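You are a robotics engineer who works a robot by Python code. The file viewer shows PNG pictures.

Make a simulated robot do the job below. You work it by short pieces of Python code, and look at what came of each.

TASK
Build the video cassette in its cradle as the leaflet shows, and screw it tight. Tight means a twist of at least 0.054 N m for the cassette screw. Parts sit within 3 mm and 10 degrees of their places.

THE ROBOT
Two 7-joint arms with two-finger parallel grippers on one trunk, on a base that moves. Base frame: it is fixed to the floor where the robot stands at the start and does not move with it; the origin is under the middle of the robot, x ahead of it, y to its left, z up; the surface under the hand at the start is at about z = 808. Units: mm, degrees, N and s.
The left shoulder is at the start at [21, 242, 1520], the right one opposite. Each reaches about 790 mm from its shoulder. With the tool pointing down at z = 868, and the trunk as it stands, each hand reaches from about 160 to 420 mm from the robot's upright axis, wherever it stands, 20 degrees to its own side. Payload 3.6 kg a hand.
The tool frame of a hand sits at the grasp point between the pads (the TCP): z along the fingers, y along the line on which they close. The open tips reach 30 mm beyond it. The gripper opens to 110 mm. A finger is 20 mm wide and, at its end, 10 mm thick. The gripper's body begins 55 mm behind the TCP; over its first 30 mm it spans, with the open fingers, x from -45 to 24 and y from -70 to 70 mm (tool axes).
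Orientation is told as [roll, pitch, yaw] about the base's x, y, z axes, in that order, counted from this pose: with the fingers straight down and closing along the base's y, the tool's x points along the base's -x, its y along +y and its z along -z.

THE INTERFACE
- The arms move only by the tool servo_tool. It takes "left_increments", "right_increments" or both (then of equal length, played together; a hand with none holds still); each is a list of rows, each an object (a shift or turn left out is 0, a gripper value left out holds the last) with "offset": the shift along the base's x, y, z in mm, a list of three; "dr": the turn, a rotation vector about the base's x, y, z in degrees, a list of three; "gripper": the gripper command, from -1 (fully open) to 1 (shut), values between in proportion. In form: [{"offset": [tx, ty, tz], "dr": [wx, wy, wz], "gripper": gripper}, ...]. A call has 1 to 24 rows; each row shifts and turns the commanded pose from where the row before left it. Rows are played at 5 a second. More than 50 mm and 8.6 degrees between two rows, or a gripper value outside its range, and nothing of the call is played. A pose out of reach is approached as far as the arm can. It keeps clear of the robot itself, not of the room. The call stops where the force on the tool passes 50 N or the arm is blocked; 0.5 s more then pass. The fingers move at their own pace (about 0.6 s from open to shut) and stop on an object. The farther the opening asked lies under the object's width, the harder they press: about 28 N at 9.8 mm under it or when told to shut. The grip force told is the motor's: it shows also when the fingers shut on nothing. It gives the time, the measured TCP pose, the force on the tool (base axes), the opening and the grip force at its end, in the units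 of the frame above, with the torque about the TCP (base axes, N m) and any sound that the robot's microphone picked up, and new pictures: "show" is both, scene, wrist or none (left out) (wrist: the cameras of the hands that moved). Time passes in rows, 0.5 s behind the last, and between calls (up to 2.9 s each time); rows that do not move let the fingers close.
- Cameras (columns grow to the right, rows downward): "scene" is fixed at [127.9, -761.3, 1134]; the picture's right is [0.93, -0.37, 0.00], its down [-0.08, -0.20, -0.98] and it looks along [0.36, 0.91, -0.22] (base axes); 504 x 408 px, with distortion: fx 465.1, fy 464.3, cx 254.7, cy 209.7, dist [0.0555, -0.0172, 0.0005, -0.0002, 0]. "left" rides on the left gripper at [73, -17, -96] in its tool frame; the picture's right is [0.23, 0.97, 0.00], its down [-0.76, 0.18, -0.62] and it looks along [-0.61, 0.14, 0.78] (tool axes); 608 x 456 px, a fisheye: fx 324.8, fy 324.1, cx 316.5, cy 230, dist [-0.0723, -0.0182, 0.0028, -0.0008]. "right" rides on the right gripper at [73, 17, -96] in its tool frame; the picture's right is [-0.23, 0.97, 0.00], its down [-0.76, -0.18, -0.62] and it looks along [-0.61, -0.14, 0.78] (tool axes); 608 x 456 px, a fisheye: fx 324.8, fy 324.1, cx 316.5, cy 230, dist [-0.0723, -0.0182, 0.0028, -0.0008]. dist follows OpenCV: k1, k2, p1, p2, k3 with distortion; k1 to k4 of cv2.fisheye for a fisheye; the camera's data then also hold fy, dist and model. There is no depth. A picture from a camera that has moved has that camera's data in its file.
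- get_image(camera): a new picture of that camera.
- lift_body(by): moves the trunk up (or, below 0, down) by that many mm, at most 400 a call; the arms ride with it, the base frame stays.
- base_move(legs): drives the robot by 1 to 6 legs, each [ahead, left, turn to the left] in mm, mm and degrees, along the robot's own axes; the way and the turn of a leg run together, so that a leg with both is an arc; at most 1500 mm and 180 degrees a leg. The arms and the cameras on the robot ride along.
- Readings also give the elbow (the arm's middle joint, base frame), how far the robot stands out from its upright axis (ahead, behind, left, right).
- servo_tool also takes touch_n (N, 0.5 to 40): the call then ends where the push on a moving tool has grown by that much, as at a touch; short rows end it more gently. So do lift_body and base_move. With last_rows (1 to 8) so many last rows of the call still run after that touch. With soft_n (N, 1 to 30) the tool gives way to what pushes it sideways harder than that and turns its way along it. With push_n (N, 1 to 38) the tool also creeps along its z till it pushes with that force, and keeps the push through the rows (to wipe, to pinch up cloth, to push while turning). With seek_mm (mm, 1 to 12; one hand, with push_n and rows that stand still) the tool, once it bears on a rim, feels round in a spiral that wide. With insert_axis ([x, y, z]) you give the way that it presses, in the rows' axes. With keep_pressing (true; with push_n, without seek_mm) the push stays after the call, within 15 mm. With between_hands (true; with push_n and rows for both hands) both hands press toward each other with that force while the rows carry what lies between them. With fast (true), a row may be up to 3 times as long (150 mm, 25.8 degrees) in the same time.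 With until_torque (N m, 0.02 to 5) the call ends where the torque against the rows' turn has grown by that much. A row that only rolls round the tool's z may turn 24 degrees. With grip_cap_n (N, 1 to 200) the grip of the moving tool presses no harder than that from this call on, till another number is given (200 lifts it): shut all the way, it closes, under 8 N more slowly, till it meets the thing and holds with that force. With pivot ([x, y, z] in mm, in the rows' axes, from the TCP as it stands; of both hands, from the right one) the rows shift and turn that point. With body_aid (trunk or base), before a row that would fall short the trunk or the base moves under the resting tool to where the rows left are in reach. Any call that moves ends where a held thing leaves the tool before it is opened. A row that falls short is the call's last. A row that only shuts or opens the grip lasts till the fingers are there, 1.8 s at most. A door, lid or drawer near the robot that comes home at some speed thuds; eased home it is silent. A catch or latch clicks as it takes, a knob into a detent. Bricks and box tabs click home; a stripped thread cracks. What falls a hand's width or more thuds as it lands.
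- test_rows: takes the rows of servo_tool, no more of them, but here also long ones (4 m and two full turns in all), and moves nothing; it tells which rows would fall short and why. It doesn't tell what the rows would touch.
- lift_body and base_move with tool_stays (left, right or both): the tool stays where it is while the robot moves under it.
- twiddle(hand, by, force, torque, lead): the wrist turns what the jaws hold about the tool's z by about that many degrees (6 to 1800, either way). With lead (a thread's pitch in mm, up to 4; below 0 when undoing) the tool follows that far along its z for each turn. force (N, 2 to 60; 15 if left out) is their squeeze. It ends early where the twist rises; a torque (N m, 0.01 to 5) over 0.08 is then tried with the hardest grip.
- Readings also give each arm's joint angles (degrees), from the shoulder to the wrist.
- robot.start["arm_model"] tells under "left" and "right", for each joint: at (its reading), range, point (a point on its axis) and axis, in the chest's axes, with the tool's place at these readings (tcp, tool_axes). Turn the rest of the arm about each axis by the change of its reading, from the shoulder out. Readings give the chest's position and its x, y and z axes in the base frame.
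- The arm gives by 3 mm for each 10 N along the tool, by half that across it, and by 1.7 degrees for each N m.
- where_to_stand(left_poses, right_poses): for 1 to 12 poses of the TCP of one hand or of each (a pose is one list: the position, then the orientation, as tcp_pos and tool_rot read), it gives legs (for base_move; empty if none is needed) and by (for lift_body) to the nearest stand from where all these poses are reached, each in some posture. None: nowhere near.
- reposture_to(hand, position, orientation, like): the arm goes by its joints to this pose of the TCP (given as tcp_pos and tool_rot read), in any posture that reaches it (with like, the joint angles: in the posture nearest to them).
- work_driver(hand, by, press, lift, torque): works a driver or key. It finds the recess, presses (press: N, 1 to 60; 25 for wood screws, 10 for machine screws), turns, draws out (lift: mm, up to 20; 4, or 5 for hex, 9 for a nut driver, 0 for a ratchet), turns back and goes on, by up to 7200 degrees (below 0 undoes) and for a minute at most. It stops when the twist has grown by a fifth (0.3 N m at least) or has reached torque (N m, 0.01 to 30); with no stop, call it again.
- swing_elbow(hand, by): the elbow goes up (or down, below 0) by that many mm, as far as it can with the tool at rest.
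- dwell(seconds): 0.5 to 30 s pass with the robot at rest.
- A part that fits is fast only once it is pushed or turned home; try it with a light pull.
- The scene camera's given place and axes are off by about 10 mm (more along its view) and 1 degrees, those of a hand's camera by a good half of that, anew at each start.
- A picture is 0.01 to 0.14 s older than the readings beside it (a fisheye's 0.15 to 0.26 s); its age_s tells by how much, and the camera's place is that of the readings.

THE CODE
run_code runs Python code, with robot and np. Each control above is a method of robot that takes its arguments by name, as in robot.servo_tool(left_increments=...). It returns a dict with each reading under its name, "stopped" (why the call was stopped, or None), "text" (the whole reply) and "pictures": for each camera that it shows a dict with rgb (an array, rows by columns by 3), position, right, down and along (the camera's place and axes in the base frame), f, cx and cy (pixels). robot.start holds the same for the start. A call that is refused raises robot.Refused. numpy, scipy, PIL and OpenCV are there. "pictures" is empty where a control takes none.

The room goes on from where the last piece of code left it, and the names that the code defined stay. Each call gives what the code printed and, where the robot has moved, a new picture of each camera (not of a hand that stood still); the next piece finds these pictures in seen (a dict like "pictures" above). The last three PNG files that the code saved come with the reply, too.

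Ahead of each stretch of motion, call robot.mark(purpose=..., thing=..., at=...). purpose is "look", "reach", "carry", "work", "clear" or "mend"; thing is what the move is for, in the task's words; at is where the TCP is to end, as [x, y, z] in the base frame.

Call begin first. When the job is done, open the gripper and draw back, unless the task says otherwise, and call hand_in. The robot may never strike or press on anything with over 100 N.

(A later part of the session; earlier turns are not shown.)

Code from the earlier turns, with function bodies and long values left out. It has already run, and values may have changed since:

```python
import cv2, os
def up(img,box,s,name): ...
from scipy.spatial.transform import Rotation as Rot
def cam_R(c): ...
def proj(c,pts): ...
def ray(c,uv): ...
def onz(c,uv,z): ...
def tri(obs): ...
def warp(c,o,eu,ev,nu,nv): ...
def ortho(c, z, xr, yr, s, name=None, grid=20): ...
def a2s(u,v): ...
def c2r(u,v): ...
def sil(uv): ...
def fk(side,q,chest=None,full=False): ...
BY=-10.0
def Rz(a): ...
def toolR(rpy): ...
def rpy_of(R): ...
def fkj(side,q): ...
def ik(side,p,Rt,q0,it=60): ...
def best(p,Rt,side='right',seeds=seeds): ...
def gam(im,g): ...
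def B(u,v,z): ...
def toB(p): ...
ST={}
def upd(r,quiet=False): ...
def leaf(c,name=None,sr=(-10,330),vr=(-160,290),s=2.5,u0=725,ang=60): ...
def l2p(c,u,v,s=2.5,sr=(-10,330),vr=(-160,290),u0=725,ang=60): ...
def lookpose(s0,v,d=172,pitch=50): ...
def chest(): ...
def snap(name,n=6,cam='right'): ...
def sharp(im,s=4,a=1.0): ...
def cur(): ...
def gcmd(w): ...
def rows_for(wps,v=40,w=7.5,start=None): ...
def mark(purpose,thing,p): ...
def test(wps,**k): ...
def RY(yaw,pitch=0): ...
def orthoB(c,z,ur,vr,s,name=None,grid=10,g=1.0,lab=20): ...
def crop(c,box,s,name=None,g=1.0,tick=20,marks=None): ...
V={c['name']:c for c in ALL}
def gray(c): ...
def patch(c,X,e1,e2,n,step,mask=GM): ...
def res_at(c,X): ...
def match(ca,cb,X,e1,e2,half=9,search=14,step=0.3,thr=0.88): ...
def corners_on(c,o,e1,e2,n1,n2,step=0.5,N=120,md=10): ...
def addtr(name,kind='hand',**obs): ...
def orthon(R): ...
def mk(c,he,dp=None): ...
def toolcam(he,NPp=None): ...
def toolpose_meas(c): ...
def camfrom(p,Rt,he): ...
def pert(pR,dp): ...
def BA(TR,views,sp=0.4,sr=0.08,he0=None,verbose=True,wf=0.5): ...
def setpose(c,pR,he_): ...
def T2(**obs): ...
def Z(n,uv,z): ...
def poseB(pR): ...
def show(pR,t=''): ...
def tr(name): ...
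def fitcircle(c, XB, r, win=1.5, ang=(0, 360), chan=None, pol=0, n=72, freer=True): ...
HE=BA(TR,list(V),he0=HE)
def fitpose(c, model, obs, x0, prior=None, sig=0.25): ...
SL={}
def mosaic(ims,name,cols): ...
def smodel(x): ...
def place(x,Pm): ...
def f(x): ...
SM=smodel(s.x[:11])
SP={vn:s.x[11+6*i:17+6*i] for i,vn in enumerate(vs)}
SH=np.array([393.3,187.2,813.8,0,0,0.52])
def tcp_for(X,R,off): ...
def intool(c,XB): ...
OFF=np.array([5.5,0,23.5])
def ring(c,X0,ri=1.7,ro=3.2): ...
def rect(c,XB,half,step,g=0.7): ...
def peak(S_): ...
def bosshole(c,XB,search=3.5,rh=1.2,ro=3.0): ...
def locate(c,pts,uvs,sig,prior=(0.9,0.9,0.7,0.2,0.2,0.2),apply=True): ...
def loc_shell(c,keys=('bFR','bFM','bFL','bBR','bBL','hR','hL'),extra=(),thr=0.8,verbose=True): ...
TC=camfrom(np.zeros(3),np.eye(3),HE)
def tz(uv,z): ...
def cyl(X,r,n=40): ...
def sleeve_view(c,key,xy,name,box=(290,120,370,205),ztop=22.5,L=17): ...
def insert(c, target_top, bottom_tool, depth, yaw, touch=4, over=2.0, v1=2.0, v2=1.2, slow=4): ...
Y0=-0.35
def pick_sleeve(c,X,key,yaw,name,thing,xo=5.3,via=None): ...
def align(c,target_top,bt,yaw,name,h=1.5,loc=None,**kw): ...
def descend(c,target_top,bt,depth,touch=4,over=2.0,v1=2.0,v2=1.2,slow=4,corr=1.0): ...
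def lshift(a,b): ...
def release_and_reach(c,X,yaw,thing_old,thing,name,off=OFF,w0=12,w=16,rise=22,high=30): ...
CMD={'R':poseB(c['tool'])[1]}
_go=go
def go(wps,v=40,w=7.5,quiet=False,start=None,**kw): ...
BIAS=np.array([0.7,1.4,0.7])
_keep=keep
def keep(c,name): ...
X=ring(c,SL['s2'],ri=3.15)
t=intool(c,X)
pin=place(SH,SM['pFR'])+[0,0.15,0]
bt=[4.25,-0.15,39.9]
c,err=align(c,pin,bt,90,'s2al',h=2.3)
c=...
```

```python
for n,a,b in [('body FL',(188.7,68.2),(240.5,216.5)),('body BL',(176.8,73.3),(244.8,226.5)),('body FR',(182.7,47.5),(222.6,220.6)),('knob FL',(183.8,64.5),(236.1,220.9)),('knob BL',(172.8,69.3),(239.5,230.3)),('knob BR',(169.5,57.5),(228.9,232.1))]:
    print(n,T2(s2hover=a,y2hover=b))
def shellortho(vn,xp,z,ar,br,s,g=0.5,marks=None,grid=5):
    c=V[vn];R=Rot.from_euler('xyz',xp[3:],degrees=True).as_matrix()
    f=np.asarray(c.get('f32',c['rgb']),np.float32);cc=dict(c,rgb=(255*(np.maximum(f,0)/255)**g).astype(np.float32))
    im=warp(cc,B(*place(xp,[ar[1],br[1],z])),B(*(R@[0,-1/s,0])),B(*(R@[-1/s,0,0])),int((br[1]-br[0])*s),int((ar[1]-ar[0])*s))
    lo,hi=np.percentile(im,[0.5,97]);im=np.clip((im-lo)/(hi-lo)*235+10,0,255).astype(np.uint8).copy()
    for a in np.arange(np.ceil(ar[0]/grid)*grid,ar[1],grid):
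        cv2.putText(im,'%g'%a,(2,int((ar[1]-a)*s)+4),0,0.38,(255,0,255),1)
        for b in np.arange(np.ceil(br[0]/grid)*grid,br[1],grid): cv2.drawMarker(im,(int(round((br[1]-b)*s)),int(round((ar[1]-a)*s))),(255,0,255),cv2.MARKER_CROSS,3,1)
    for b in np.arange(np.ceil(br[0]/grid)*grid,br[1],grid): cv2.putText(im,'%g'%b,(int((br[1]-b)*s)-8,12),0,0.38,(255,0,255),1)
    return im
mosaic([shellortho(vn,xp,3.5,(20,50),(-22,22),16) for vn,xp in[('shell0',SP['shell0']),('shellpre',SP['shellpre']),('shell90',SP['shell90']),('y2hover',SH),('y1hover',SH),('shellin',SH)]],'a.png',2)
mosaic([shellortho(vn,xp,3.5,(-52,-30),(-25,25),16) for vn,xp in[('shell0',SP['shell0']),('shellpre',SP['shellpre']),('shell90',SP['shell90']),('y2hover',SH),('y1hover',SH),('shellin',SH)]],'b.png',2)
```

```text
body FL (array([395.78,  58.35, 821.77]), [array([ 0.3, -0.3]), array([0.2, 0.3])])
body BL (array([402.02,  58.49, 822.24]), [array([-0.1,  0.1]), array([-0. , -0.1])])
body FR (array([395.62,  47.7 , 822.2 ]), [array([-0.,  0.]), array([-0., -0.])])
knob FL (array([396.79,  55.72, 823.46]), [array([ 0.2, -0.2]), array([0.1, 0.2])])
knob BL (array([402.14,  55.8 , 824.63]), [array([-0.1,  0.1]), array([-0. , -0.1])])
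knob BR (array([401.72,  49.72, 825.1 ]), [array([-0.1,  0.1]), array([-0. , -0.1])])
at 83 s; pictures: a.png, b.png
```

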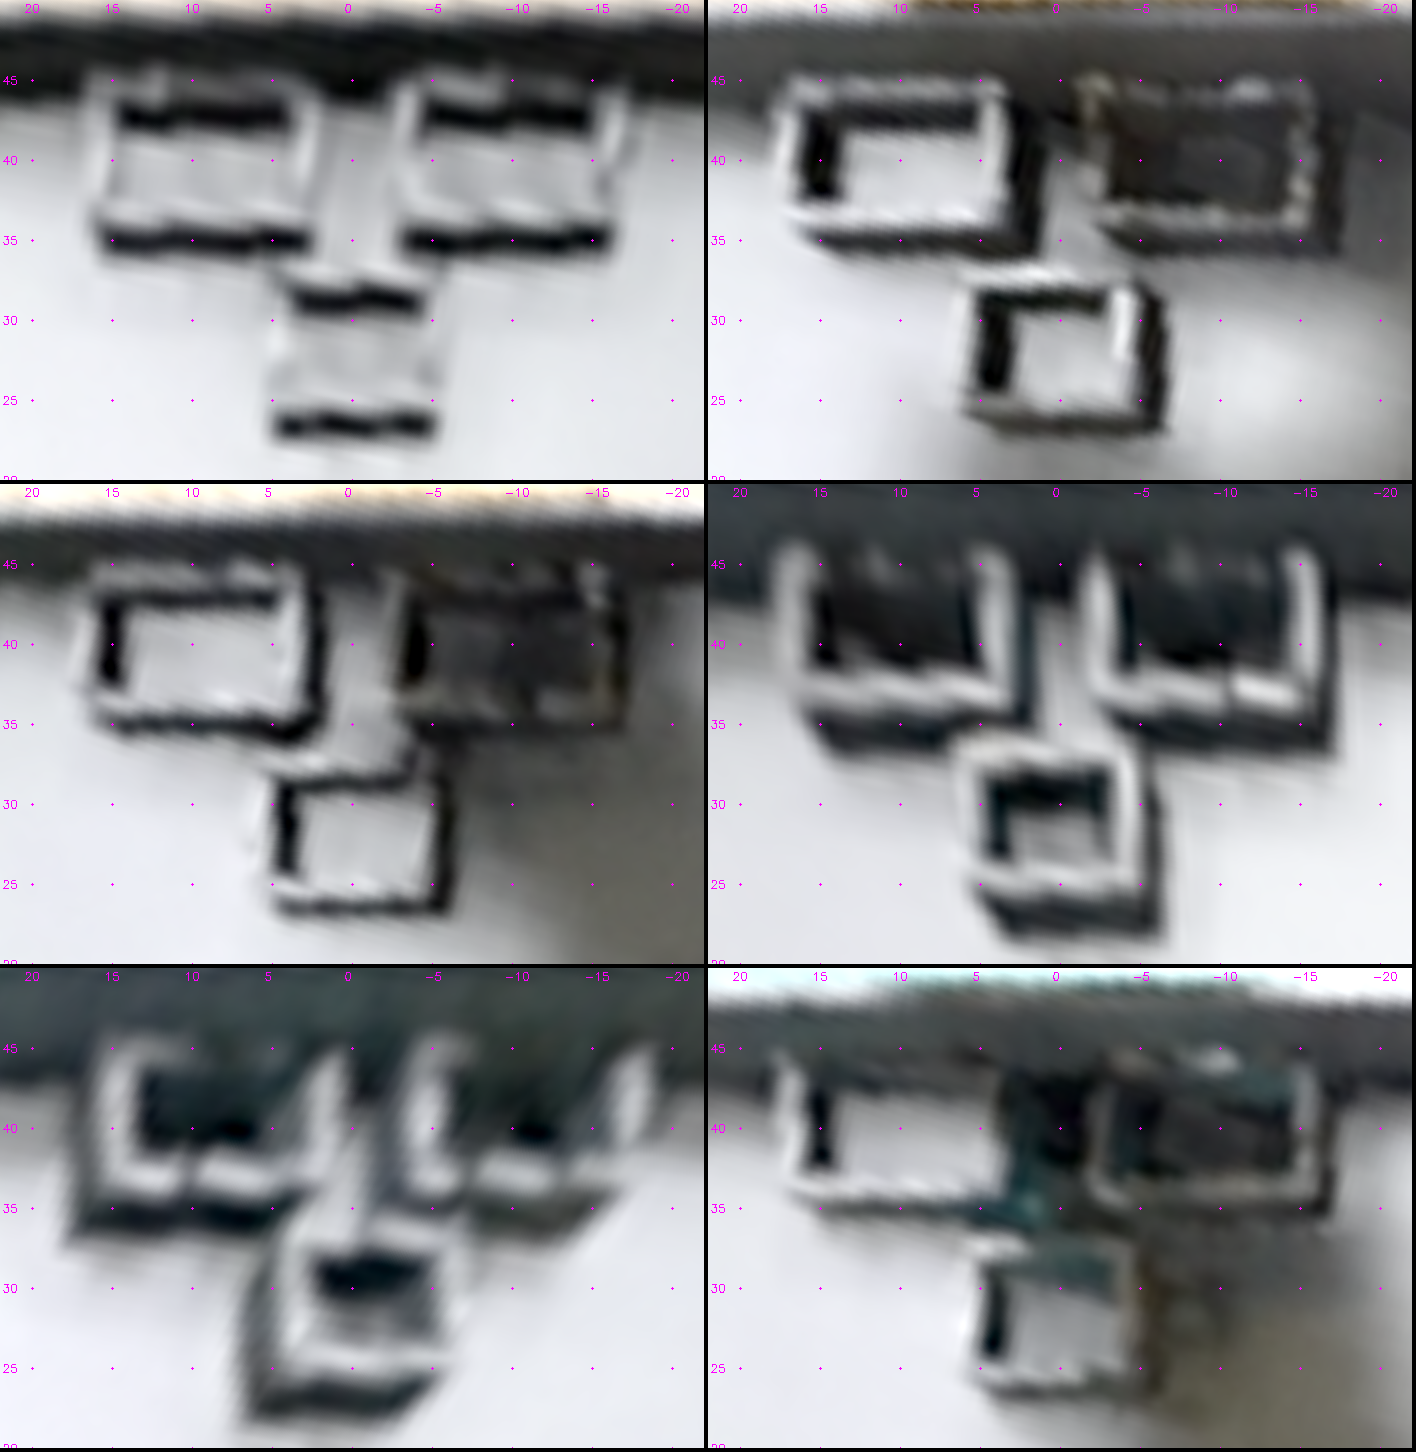

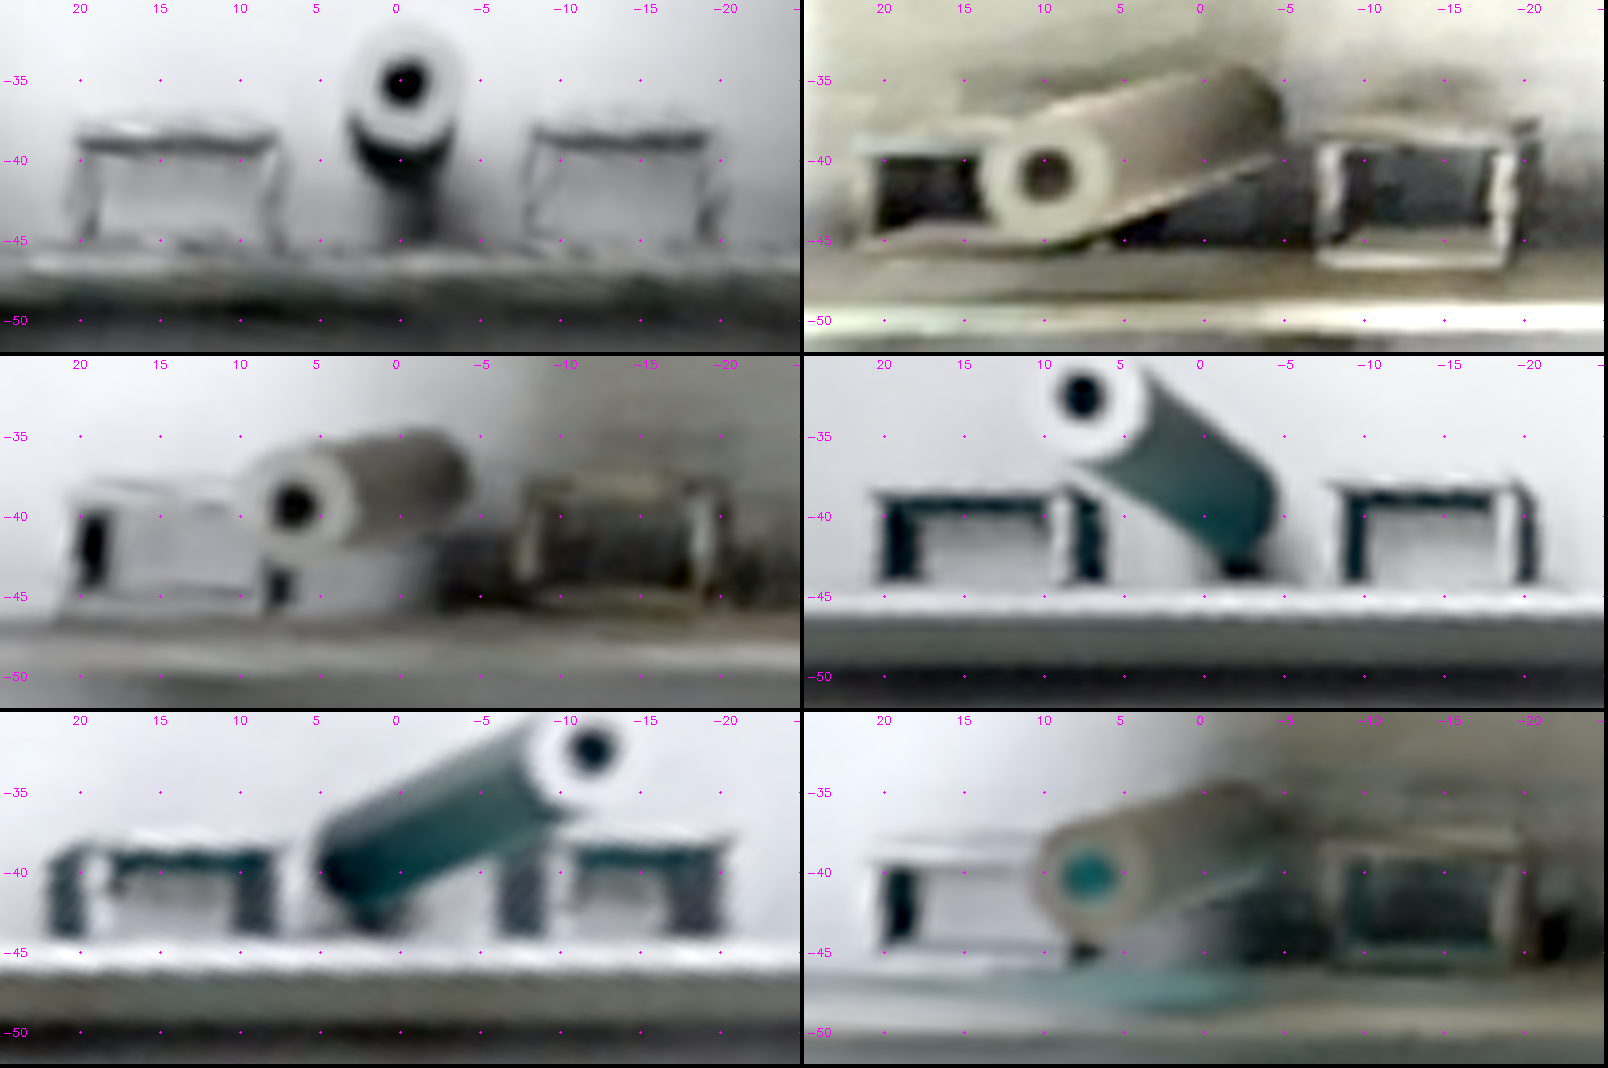

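```python
SM.update(kWR=np.array([39.85,-9.7,4.6]),kWL=np.array([39.85,9.7,4.6]),kR=np.array([28.3,0,4.6]),kG=np.array([-41.9,14,4.6]),kB=np.array([-41.9,-14,4.6]))
PK=dict(kWR=(6.6,11.5),kWL=(6.6,11.5),kR=(6.6,8.2),kG=(6.4,10.3),kB=(6.4,10.3))
Y0=-0.25
def boxlines(cx,cy,z0,z1,hx,hy):
    q=np.array([[hx,hy],[hx,-hy],[-hx,-hy],[-hx,hy],[hx,hy]])+[cx,cy]
    return [np.c_[q,[z0]*5],np.c_[q,[z1]*5]]+[np.array([[a,b,z0],[a,b,z1]]) for a,b in q[:2]]
def block_view(c,xy,zb,L,Wd,name,key=None,box=(280,130,350,205),H=14.5,g=0.7,s=11):
    ms=[(proj(TC,l),(255,0,0)) for l in boxlines(xy[0],xy[1],zb,zb-H,L/2,Wd/2)]
    if key:
        a,b,z=SM[key];da,db=PK[key]
        ms+=[(proj(c,place(SH,boxlines(a,b,z,0,da/2,db/2)[0])@Rz(BY).T),(255,255,0))]
    mosaic([crop(c,box,s,g=g,tick=10,marks=ms),crop(c,box,s,g=g,tick=10)],name,2)
BL=dict(w1=np.array([398.9,53.0,807.3]))
for i,n in enumerate(['w2','red','green','blue']): BL[n]=BL['w1']+Rz(0.6)@[0,-40*(i+1),0]
def release_and_reach(c,X,yaw,thing_old,thing,name,off=OFF,w0=12,w=16,rise=22,high=28):
    est=poseB(c['tool']);p=est[0]
    mark('clear',thing_old,p+[0,0,rise])
    r=go([dict(p=p+[0,0,0.3],g=gcmd(w0)),dict(n=1),dict(p=p+[0,0,8],v=8),dict(p=p+[0,0,rise],v=15)],start=est,quiet=True)
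    c1=snap(name+'_prev',4);crop(c1,(250,100,380,210),7,'b.png',g=0.6,tick=10)
    R=RY(yaw);pt=tcp_for(X,R,off);d=pt-p;d[2]=0;n=np.linalg.norm(d);d/=n
    mark('reach',thing,pt)
    r=go([dict(p=pt-min(30,n/2)*d+[0,0,high],R=R,g=gcmd(w)),dict(p=pt+[0,0,12],v=20),dict(p=pt+[0,0,3],v=5),dict(p=pt,v=1.5),dict(n=1)],start=(p+[0,0,rise],est[1]))
    c=snap(name);show(poseB(c['tool']));print(pt);return c
c=release_and_reach(c,BL['w1'],90.5,'silver guide sleeve','white reel lock','w1pre',off=[4.5,Y0,41.5])
loc_shell(c);t=intool(c,BL['w1']);print(t)
block_view(c,t,t[2],10.5,5.9,'a.png')
```

```text
stop None | t 86.2 | R [399.2  56.7 848.8] [ 0.2  0.1 80.4] F [0.1, 0.0, 0.0] open 15.7 grip 0.0 q [-11.  57. -39. 108.  54. -72.  -3.]
 [399.37  58.51 849.5 ] [ 0.2   0.08 90.43]
[398.611  57.498 848.8  ]
loc [ 0.1   0.49  0.33  0.03  0.01 -0.02] {'bFR': (0.0, 0.0)}
tool [398.69  57.61 849.13] [ 0.22  0.06 90.41]
[ 4.572 -0.341 41.838]
at 86 s; pictures: scene, right, b.png, a.png
```

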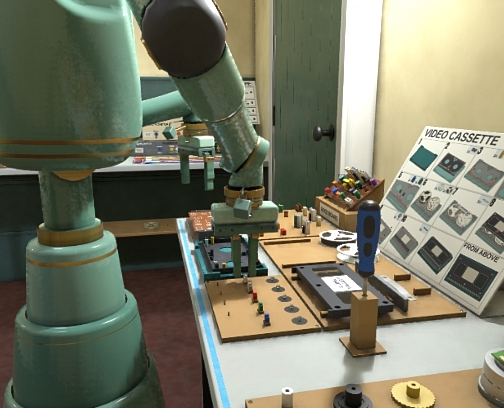

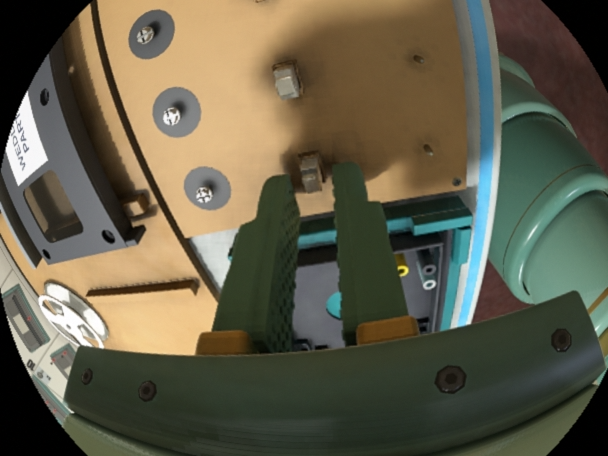

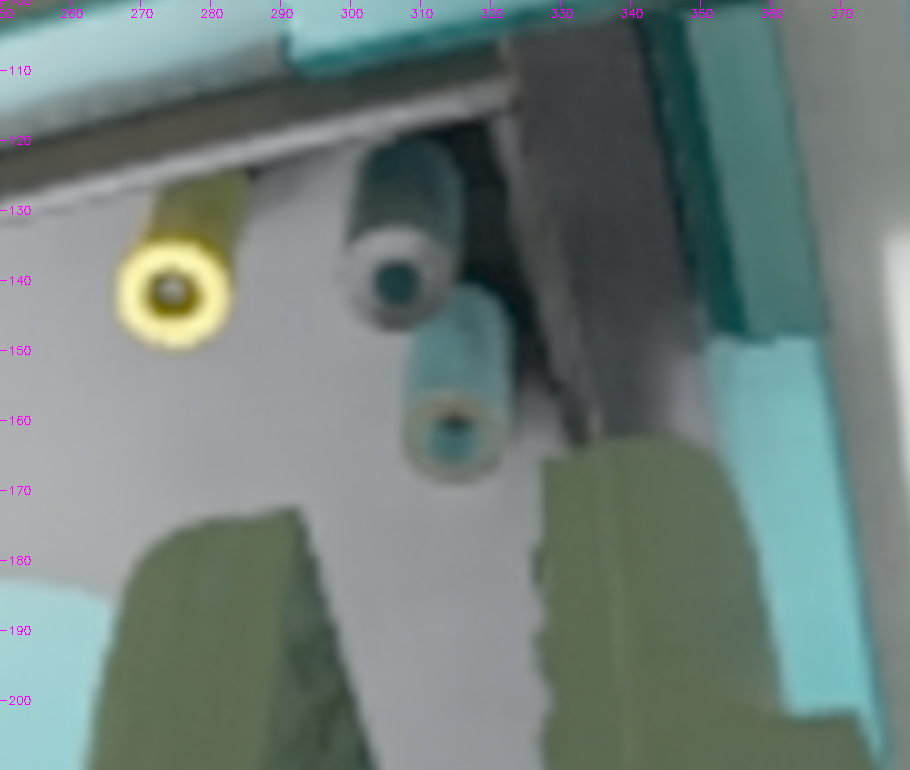

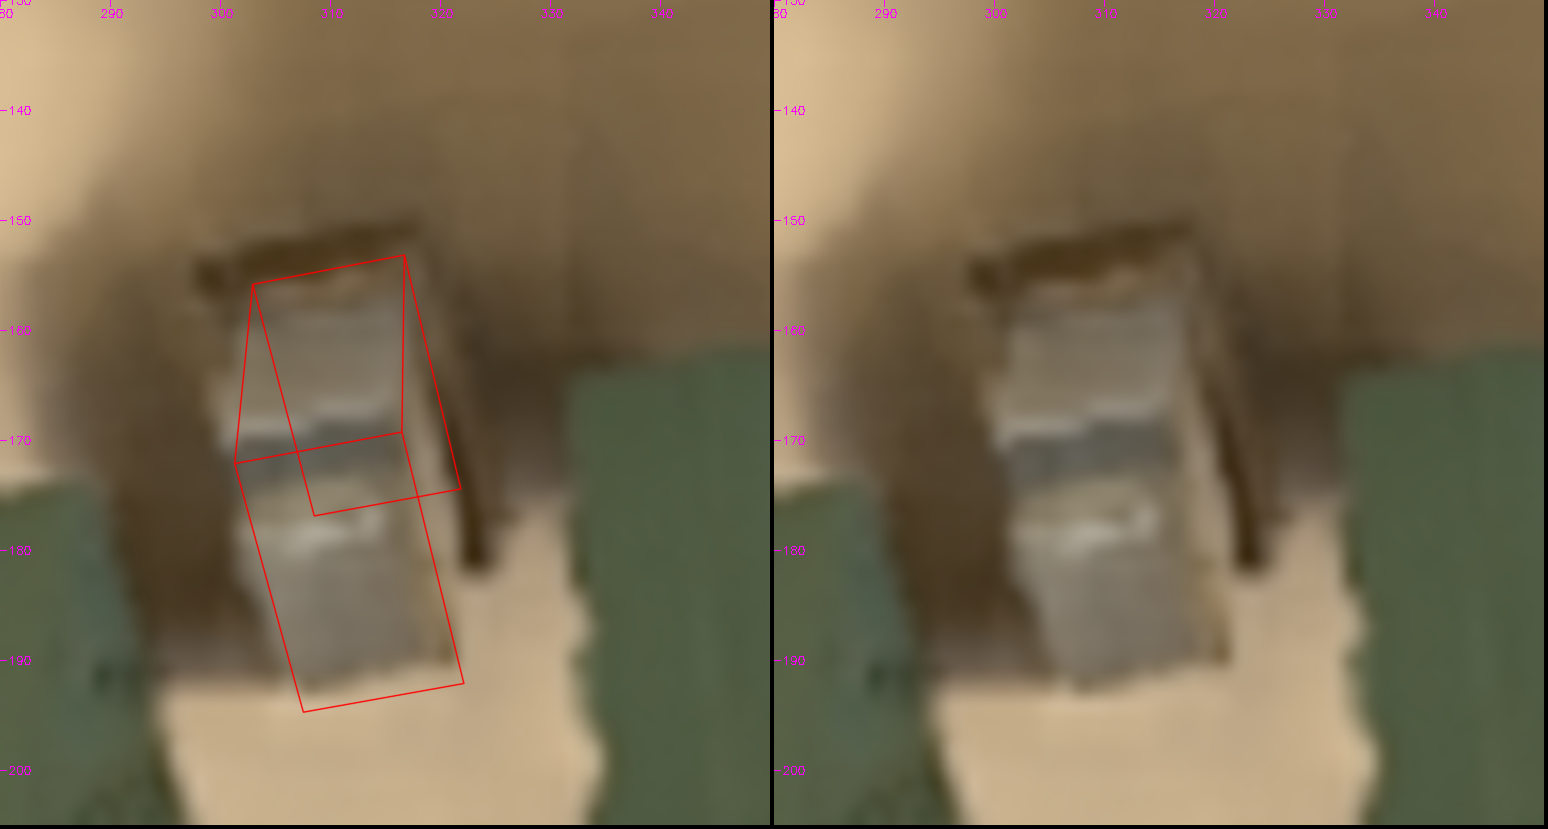

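```python
def pick_block(c,t,key,name,thing,yaw=90.5,xo=None,cap=16,gap=3.0):
    est=poseB(c['tool']);xo=t[0] if xo is None else xo
    p=est[0]+est[1]@np.array([t[0]-xo,t[1]-Y0,0])
    r=go([dict(p=p),dict(g=1),dict(n=3)],start=est,grip_cap_n=cap)
    if not 3<ST['right_opening']<8: print('bad grip');return
    Rp=RY(yaw);pp=tcp_for(place(SH,SM[key])+[0,0,gap],Rp,[xo,Y0,t[2]])
    mark('carry',thing,pp)
    d=pp-p;d[2]=0;d/=np.linalg.norm(d);zc=SH[2]+17.7+9+t[2]
    r=go([dict(p=p+[0,0,10],v=5),dict(p=np.r_[(p+10*d)[:2],zc],v=25),dict(p=np.r_[(pp-12*d)[:2],zc],R=Rp),dict(p=pp+[0,0,19],v=13),dict(p=pp+[0,0,4],v=5),dict(p=pp,v=2),dict(n=1)],start=(p,est[1]))
    c=snap(name);loc_shell(c);print('pocket in tool',intool(c,place(SH,SM[key])));return c
c=pick_block(c,[5.3,-0.7,41.8],'kWR','w1hover','white reel lock')
block_view(c,(5.3,Y0),41.8,10.5,5.9,'a.png',key='kWR',g=0.55)
```

```text
stop None | t 87.6 | R [399.2  56.9 848.7] [ 0.2  0.1 80.4] F [0.8, 0.2, 0.1] open 5.4 grip 17.2 q [-11.  57. -39. 108.  54. -72.  -3.]
stop None | t 90.5 | R [432.9 181.6 862.3] [ 0.3  0.1 80.4] F [-0.9, 0.3, 0.4] open 5.4 grip 16.7 q [  7.  39. -45. 103.  60. -94.   6.]
loc [ 1.48  1.04  1.29  0.14  0.02 -0.22] {'bFM': (0.1, -0.1), 'bFL': (-0.0, 0.1), 'hR': (-0.0, 0.2), 'hL': (-0.2, 0.1)}
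tool [433.43 183.36 863.4 ] [ 0.37 -0.04 90.24]
pocket in tool [ 5.521 -0.07  44.996]
at 91 s; pictures: scene, right, a.png
```

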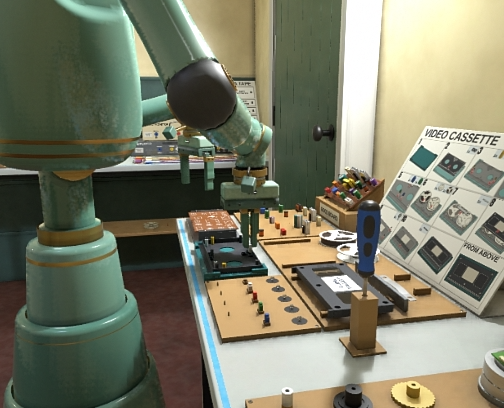

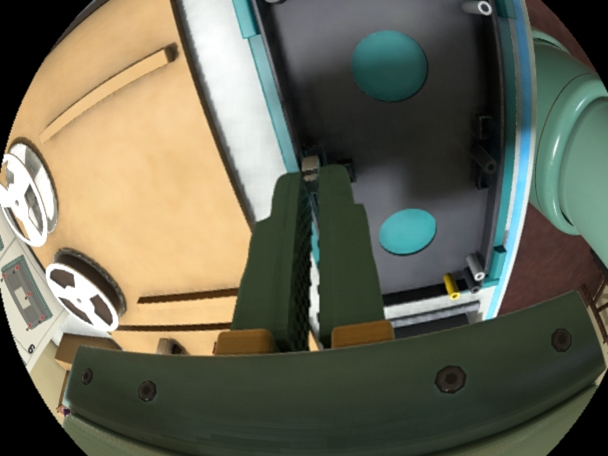

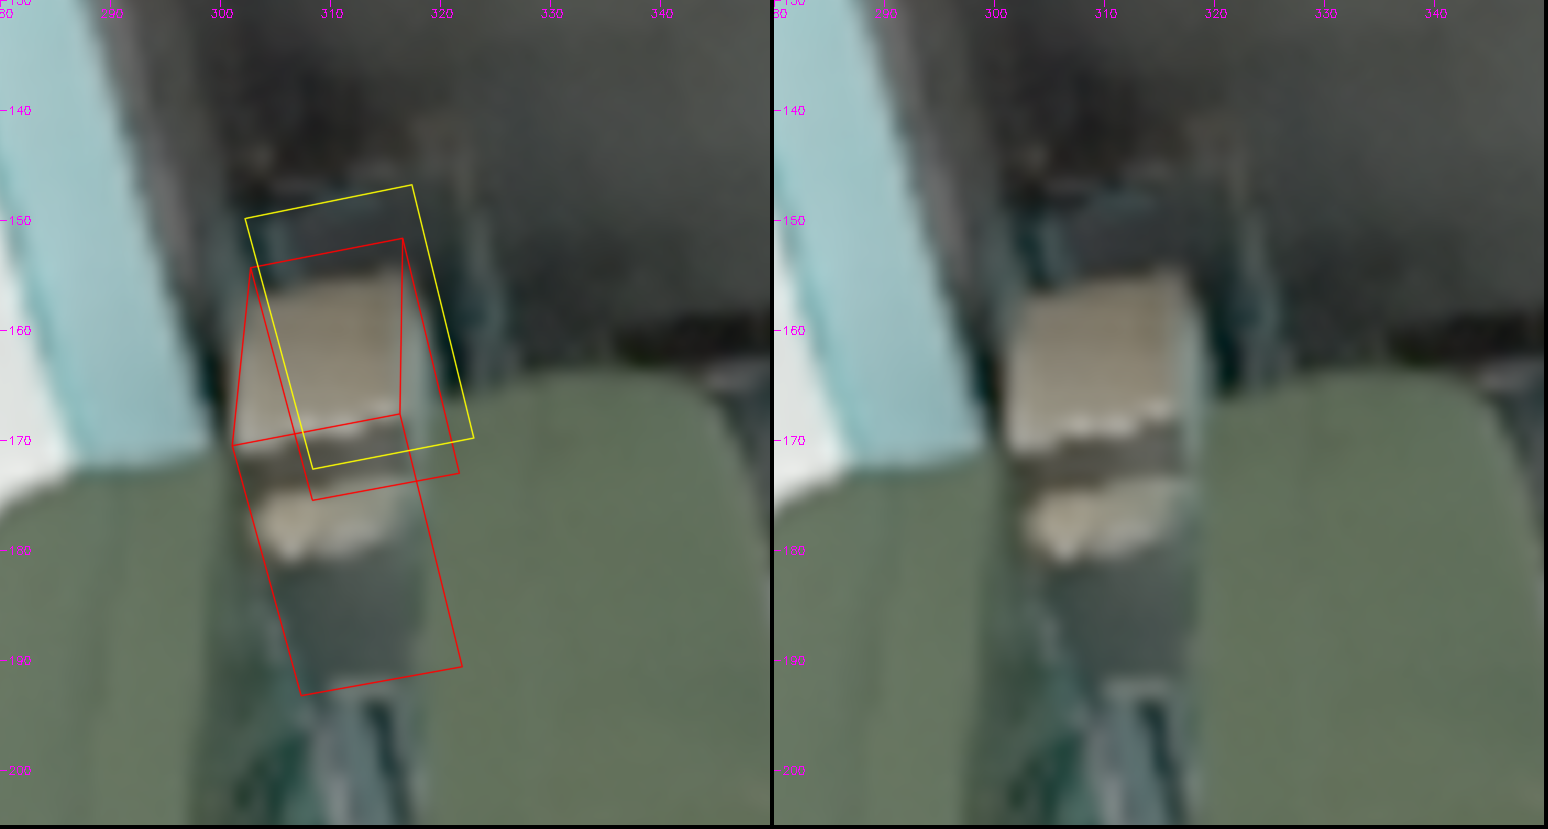

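```python
def enh(c,box,s,lo=None,hi=None,marks=None,pct=(0.5,85)):
    f=np.asarray(c['f32'],np.float32);x0,y0,x1,y1=box;sub=f[y0:y1,x0:x1]
    l,h=np.percentile(sub,pct);l=l if lo is None else lo;h=h if hi is None else hi
    return crop(dict(f32=np.clip((f-l)/(h-l),0,1)*255,rgb=None),box,s,g=0.7,tick=10,marks=marks)
c=snap('w1hover',30);loc_shell(c)
def pocket_marks(c,keys):
    ms=[]
    for key in keys:
        a,b,z=SM[key];da,db=PK[key]
        ms+=[(proj(c,place(SH,boxlines(a,b,z,0,da/2+0.65,db/2+0.65)[0])@Rz(BY).T),(255,255,0))]
    return ms
mosaic([enh(c,(290,135,365,195),11,hi=60,marks=pocket_marks(c,['kWR','kR','kWL'])),enh(c,(290,135,365,195),11,hi=60),enh(c,(460,105,505,195),8,hi=70,marks=pocket_marks(c,['kG','kB'])),enh(c,(460,105,505,195),8,hi=70)],'a.png',2)
```

```text
loc [ 1.47  1.02  1.31  0.14  0.01 -0.23] {'bFM': (0.1, -0.0), 'bFL': (-0.0, 0.1), 'hR': (0.0, 0.2), 'hL': (-0.4, 0.1)}
tool [433.43 183.34 863.42] [ 0.36 -0.03 90.24]
at 91 s; pictures: a.png
```

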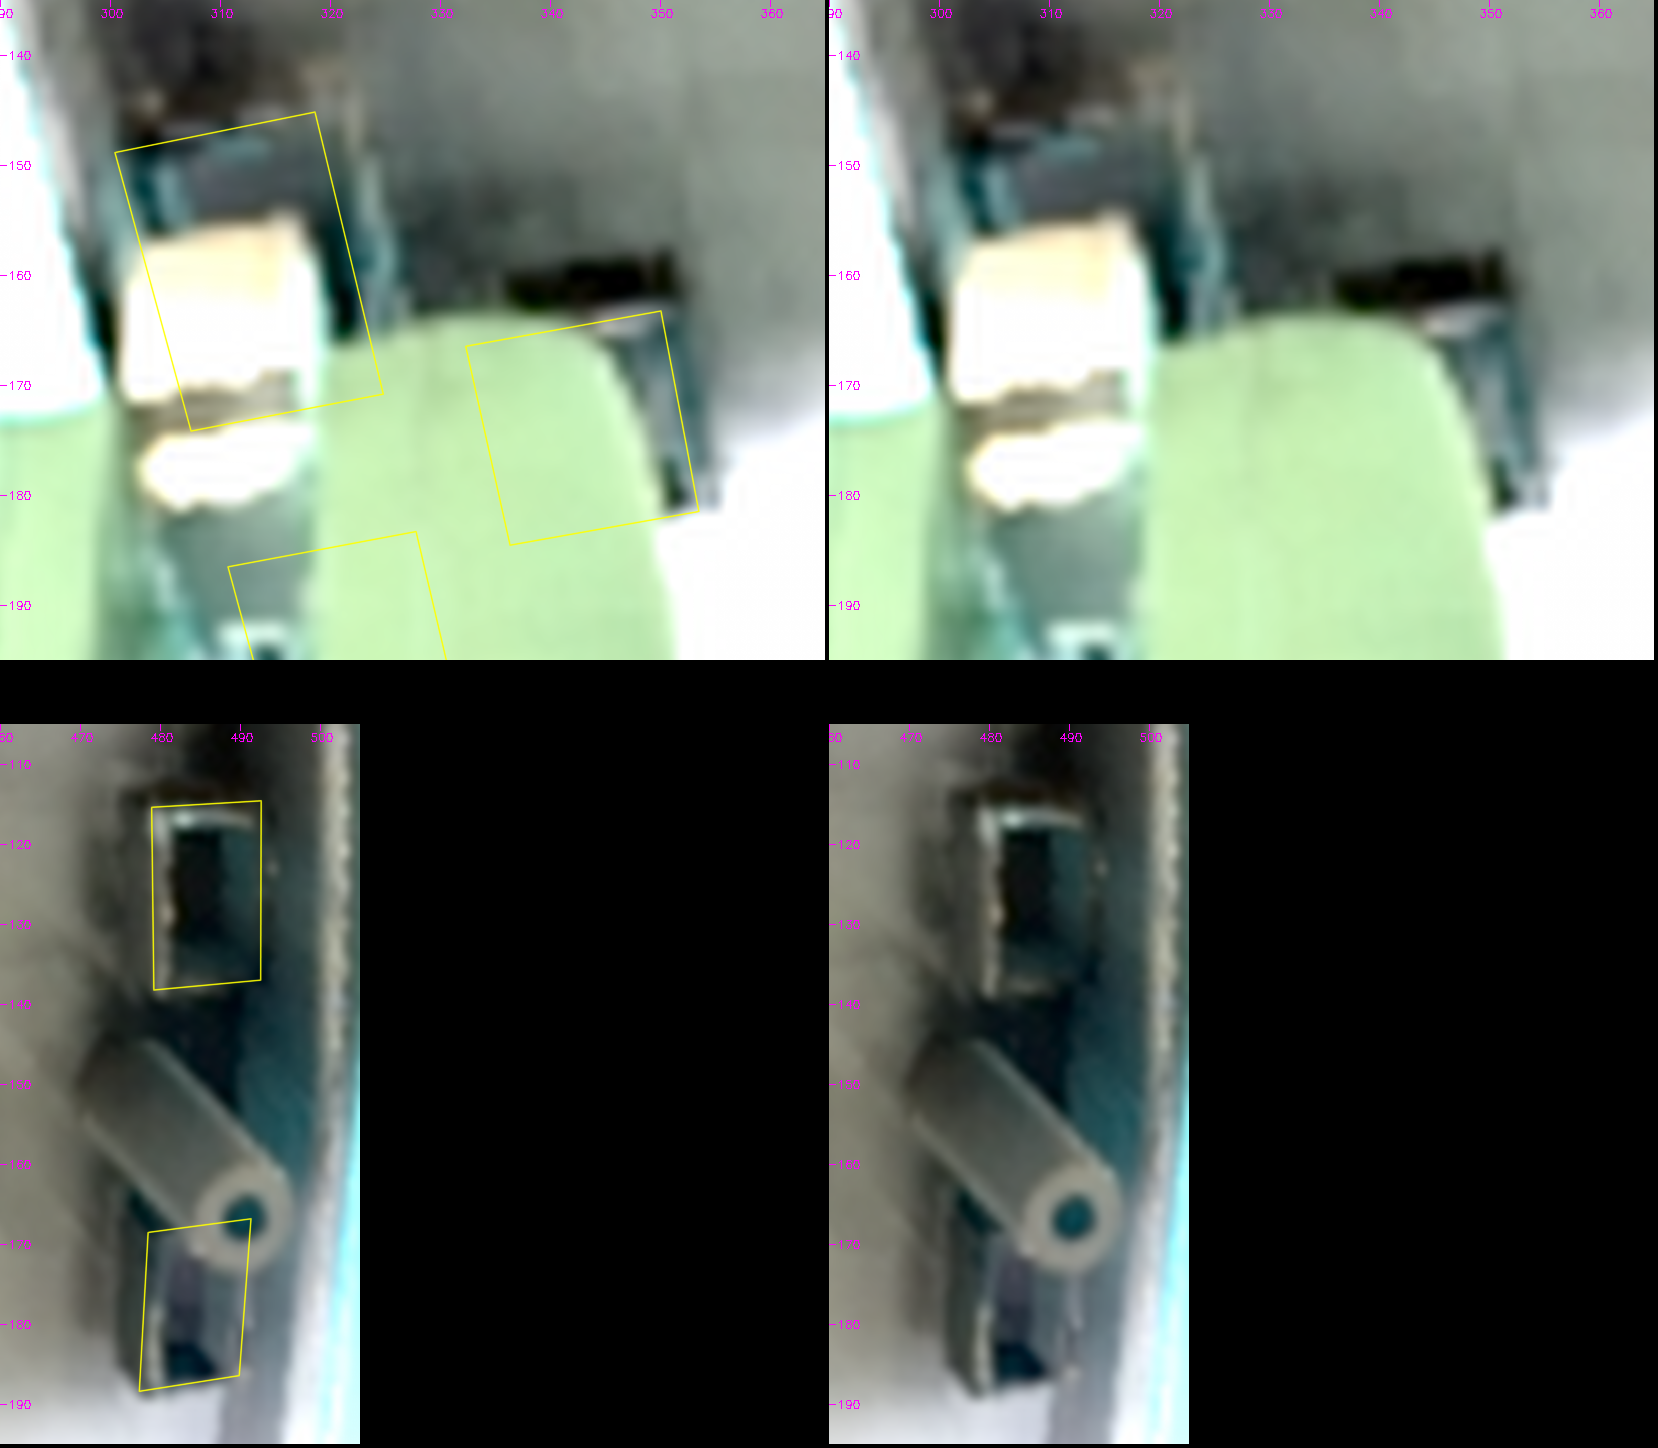

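```python
SM.update(kWR=np.array([39.4,-9.7,5.4]),kWL=np.array([39.4,9.7,5.4]),kR=np.array([27.95,0,5.4]),kG=np.array([-41.95,14,5.4]),kB=np.array([-41.95,-14,5.4]))
def seat_block(c,key,bt,name,thing,L,Wd=5.9,touch=5):
    tg=place(SH,SM[key]);est=poseB(c['tool']);print('err',np.round(tg-(est[0]+est[1]@np.array(bt)),2))
    mark('carry',thing,tcp_for(tg-[0,0,5.4],est[1],bt))
    r=descend(c,tg,bt,5.4,touch=touch,over=4,v2=1.0,corr=0.9)
    c=snap(name);loc_shell(c);t=intool(c,tg-[0,0,5.4]);print('pocket floor in tool',t,ST['right_torque'])
    block_view(c,bt,bt[2],L,Wd,'a.png',key=key,g=0.55);return c
c=seat_block(c,'kWR',[5.15,Y0,41.8],'w1in','white reel lock',10.4)
```

```text
err [-0.65 -0.35 -2.42]
stop stopped in row 12 (right hand): the force on the tool changed by as much as was asked; the commanded pose now lies on the row's line, as far along as the tool got | t 93.4 | R [434.1 182.  854. ] [ 0.3  0.1 80.4] F [-0.5, 0.0, 1.0] open 5.4 grip 16.8 q [  6.  39. -45. 101.  58. -92.   5.]
loc [ 0.31  0.99  0.99 -0.01  0.09 -0.05] {'bFM': (0.0, 0.1), 'bFL': (-0.0, -0.0), 'hR': (-0.2, -0.1), 'hL': (0.1, -0.1)}
tool [433.2  182.81 854.46] [ 0.41  0.08 90.37]
pocket floor in tool [ 4.886  0.16  40.665] [0.02, 0.05, 0.0]
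at 93 s; pictures: scene, right, a.png
```

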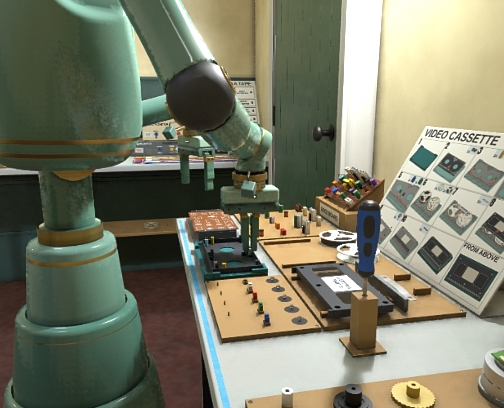

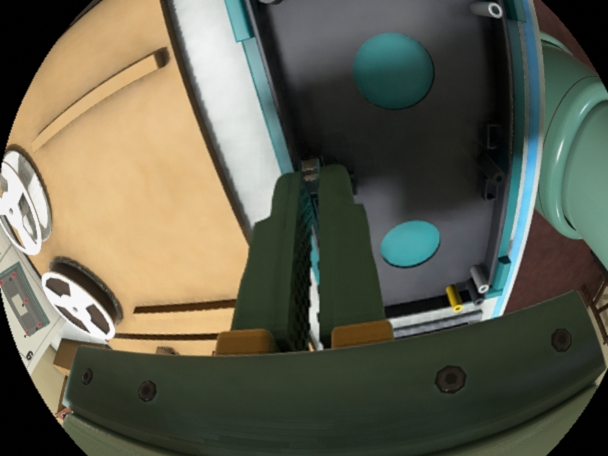

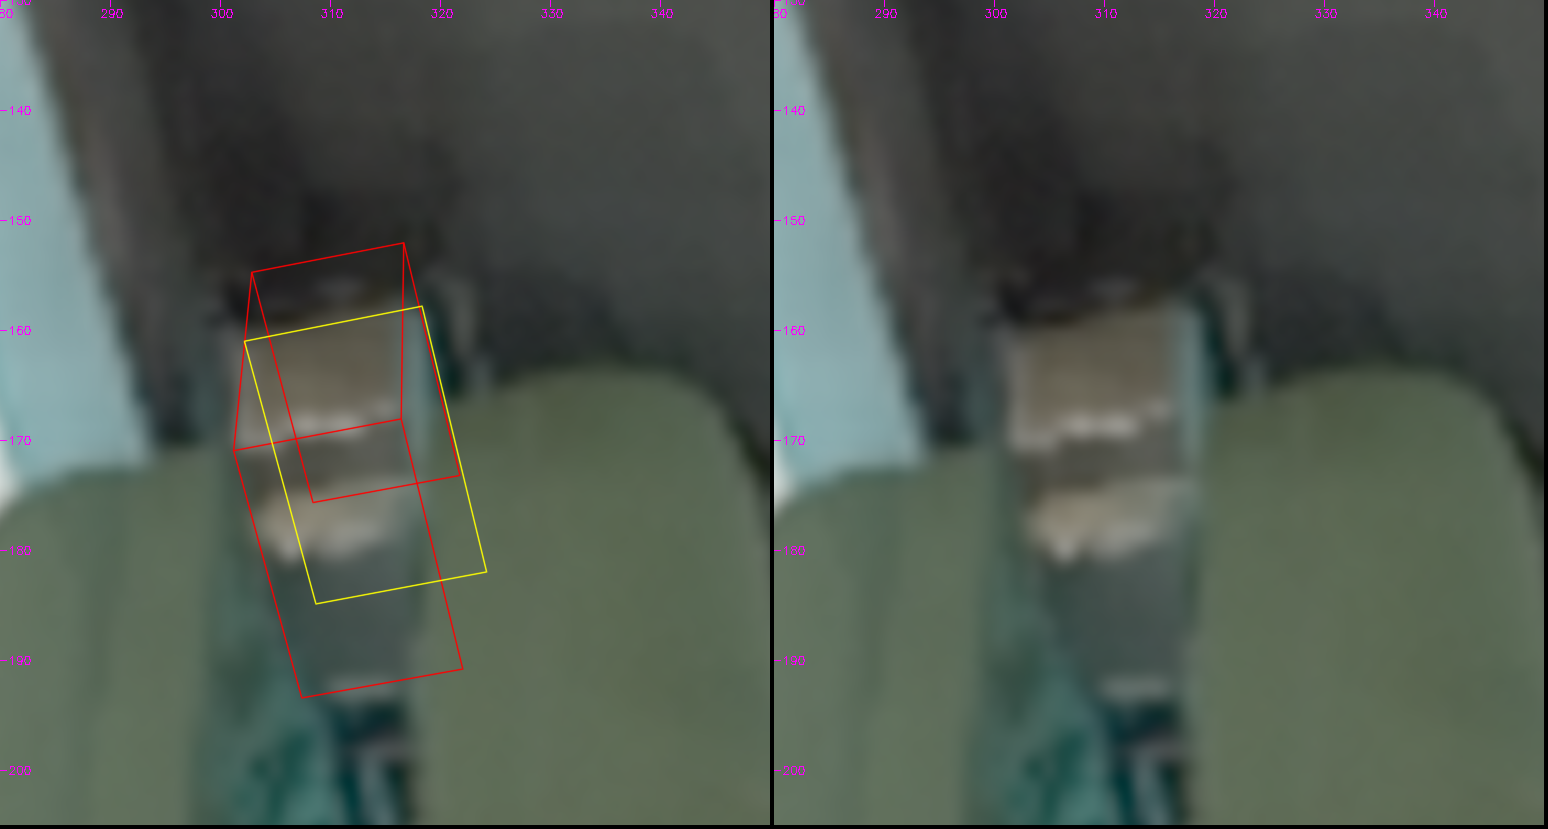

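```python
def release_and_reach(c,X,yaw,thing_old,thing,name,off=OFF,w0=11,w=16,rise=22,high=28):
    est=poseB(c['tool']);p=est[0]
    mark('clear',thing_old,p+[0,0,rise])
    r=go([dict(p=p+[0,0,0.3],g=gcmd(w0)),dict(n=1),dict(p=p+[0,0,8],v=8),dict(p=p+[0,0,rise],v=15)],start=est,quiet=True)
    c1=snap(name+'_prev',6);loc_shell(c1,verbose=False)
    R=RY(yaw);pt=tcp_for(X,R,off);d=pt-p;d[2]=0;n=np.linalg.norm(d);d/=n
    mark('reach',thing,pt)
    r=go([dict(p=pt-min(30,n/2)*d+[0,0,high],R=R,g=gcmd(w)),dict(p=pt+[0,0,12],v=20),dict(p=pt+[0,0,3],v=5),dict(p=pt,v=1.5),dict(n=1)],start=(p+[0,0,rise],est[1]))
    c=snap(name);show(poseB(c['tool']));print(pt);return c
def seated_view(c,keys,name,dims,H=14.0,box=None,s=11):
    ms=[]
    for key,(L,Wd) in zip(keys,dims):
        a,b,z=SM[key];ms+=[(proj(c,place(SH,l)@Rz(BY).T),(255,0,0)) for l in boxlines(a,b,0,H,Wd/2,L/2)[1:2]]
    q=np.vstack([m[0] for m in ms]);box=box or (int(q[:,0].min()-22),int(q[:,1].min()-28),int(q[:,0].max()+22),int(q[:,1].max()+16))
    mosaic([crop(c,box,s,g=0.6,tick=10,marks=ms),crop(c,box,s,g=0.6,tick=10)],name,2)
c=release_and_reach(c,BL['red']+[0,-0.6,0],90.5,'white reel lock','red release lever','redpre',off=[7.3,Y0,42])
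seated_view(V['redpre_prev'],['kWR'],'b.png',[(10.4,5.9)])
t=intool(c,BL['red']+[0,-0.6,0]);print(t)
block_view(c,t,t[2],7.2,5.9,'a.png')
```

```text
stop None | t 97.5 | R [398.9 -20.5 850.2] [ 0.3  0.1 80.4] F [0.0, -0.3, -0.1] open 16.2 grip 0.1 q [-18.  68. -39. 105.  55. -55. -11.]
 [399.18 -19.99 849.72] [ 0.36  0.13 90.37]
[399.424 -20.298 849.3  ]
[ 7.52  -0.782 42.429]
at 98 s; pictures: scene, right, b.png, a.png
```

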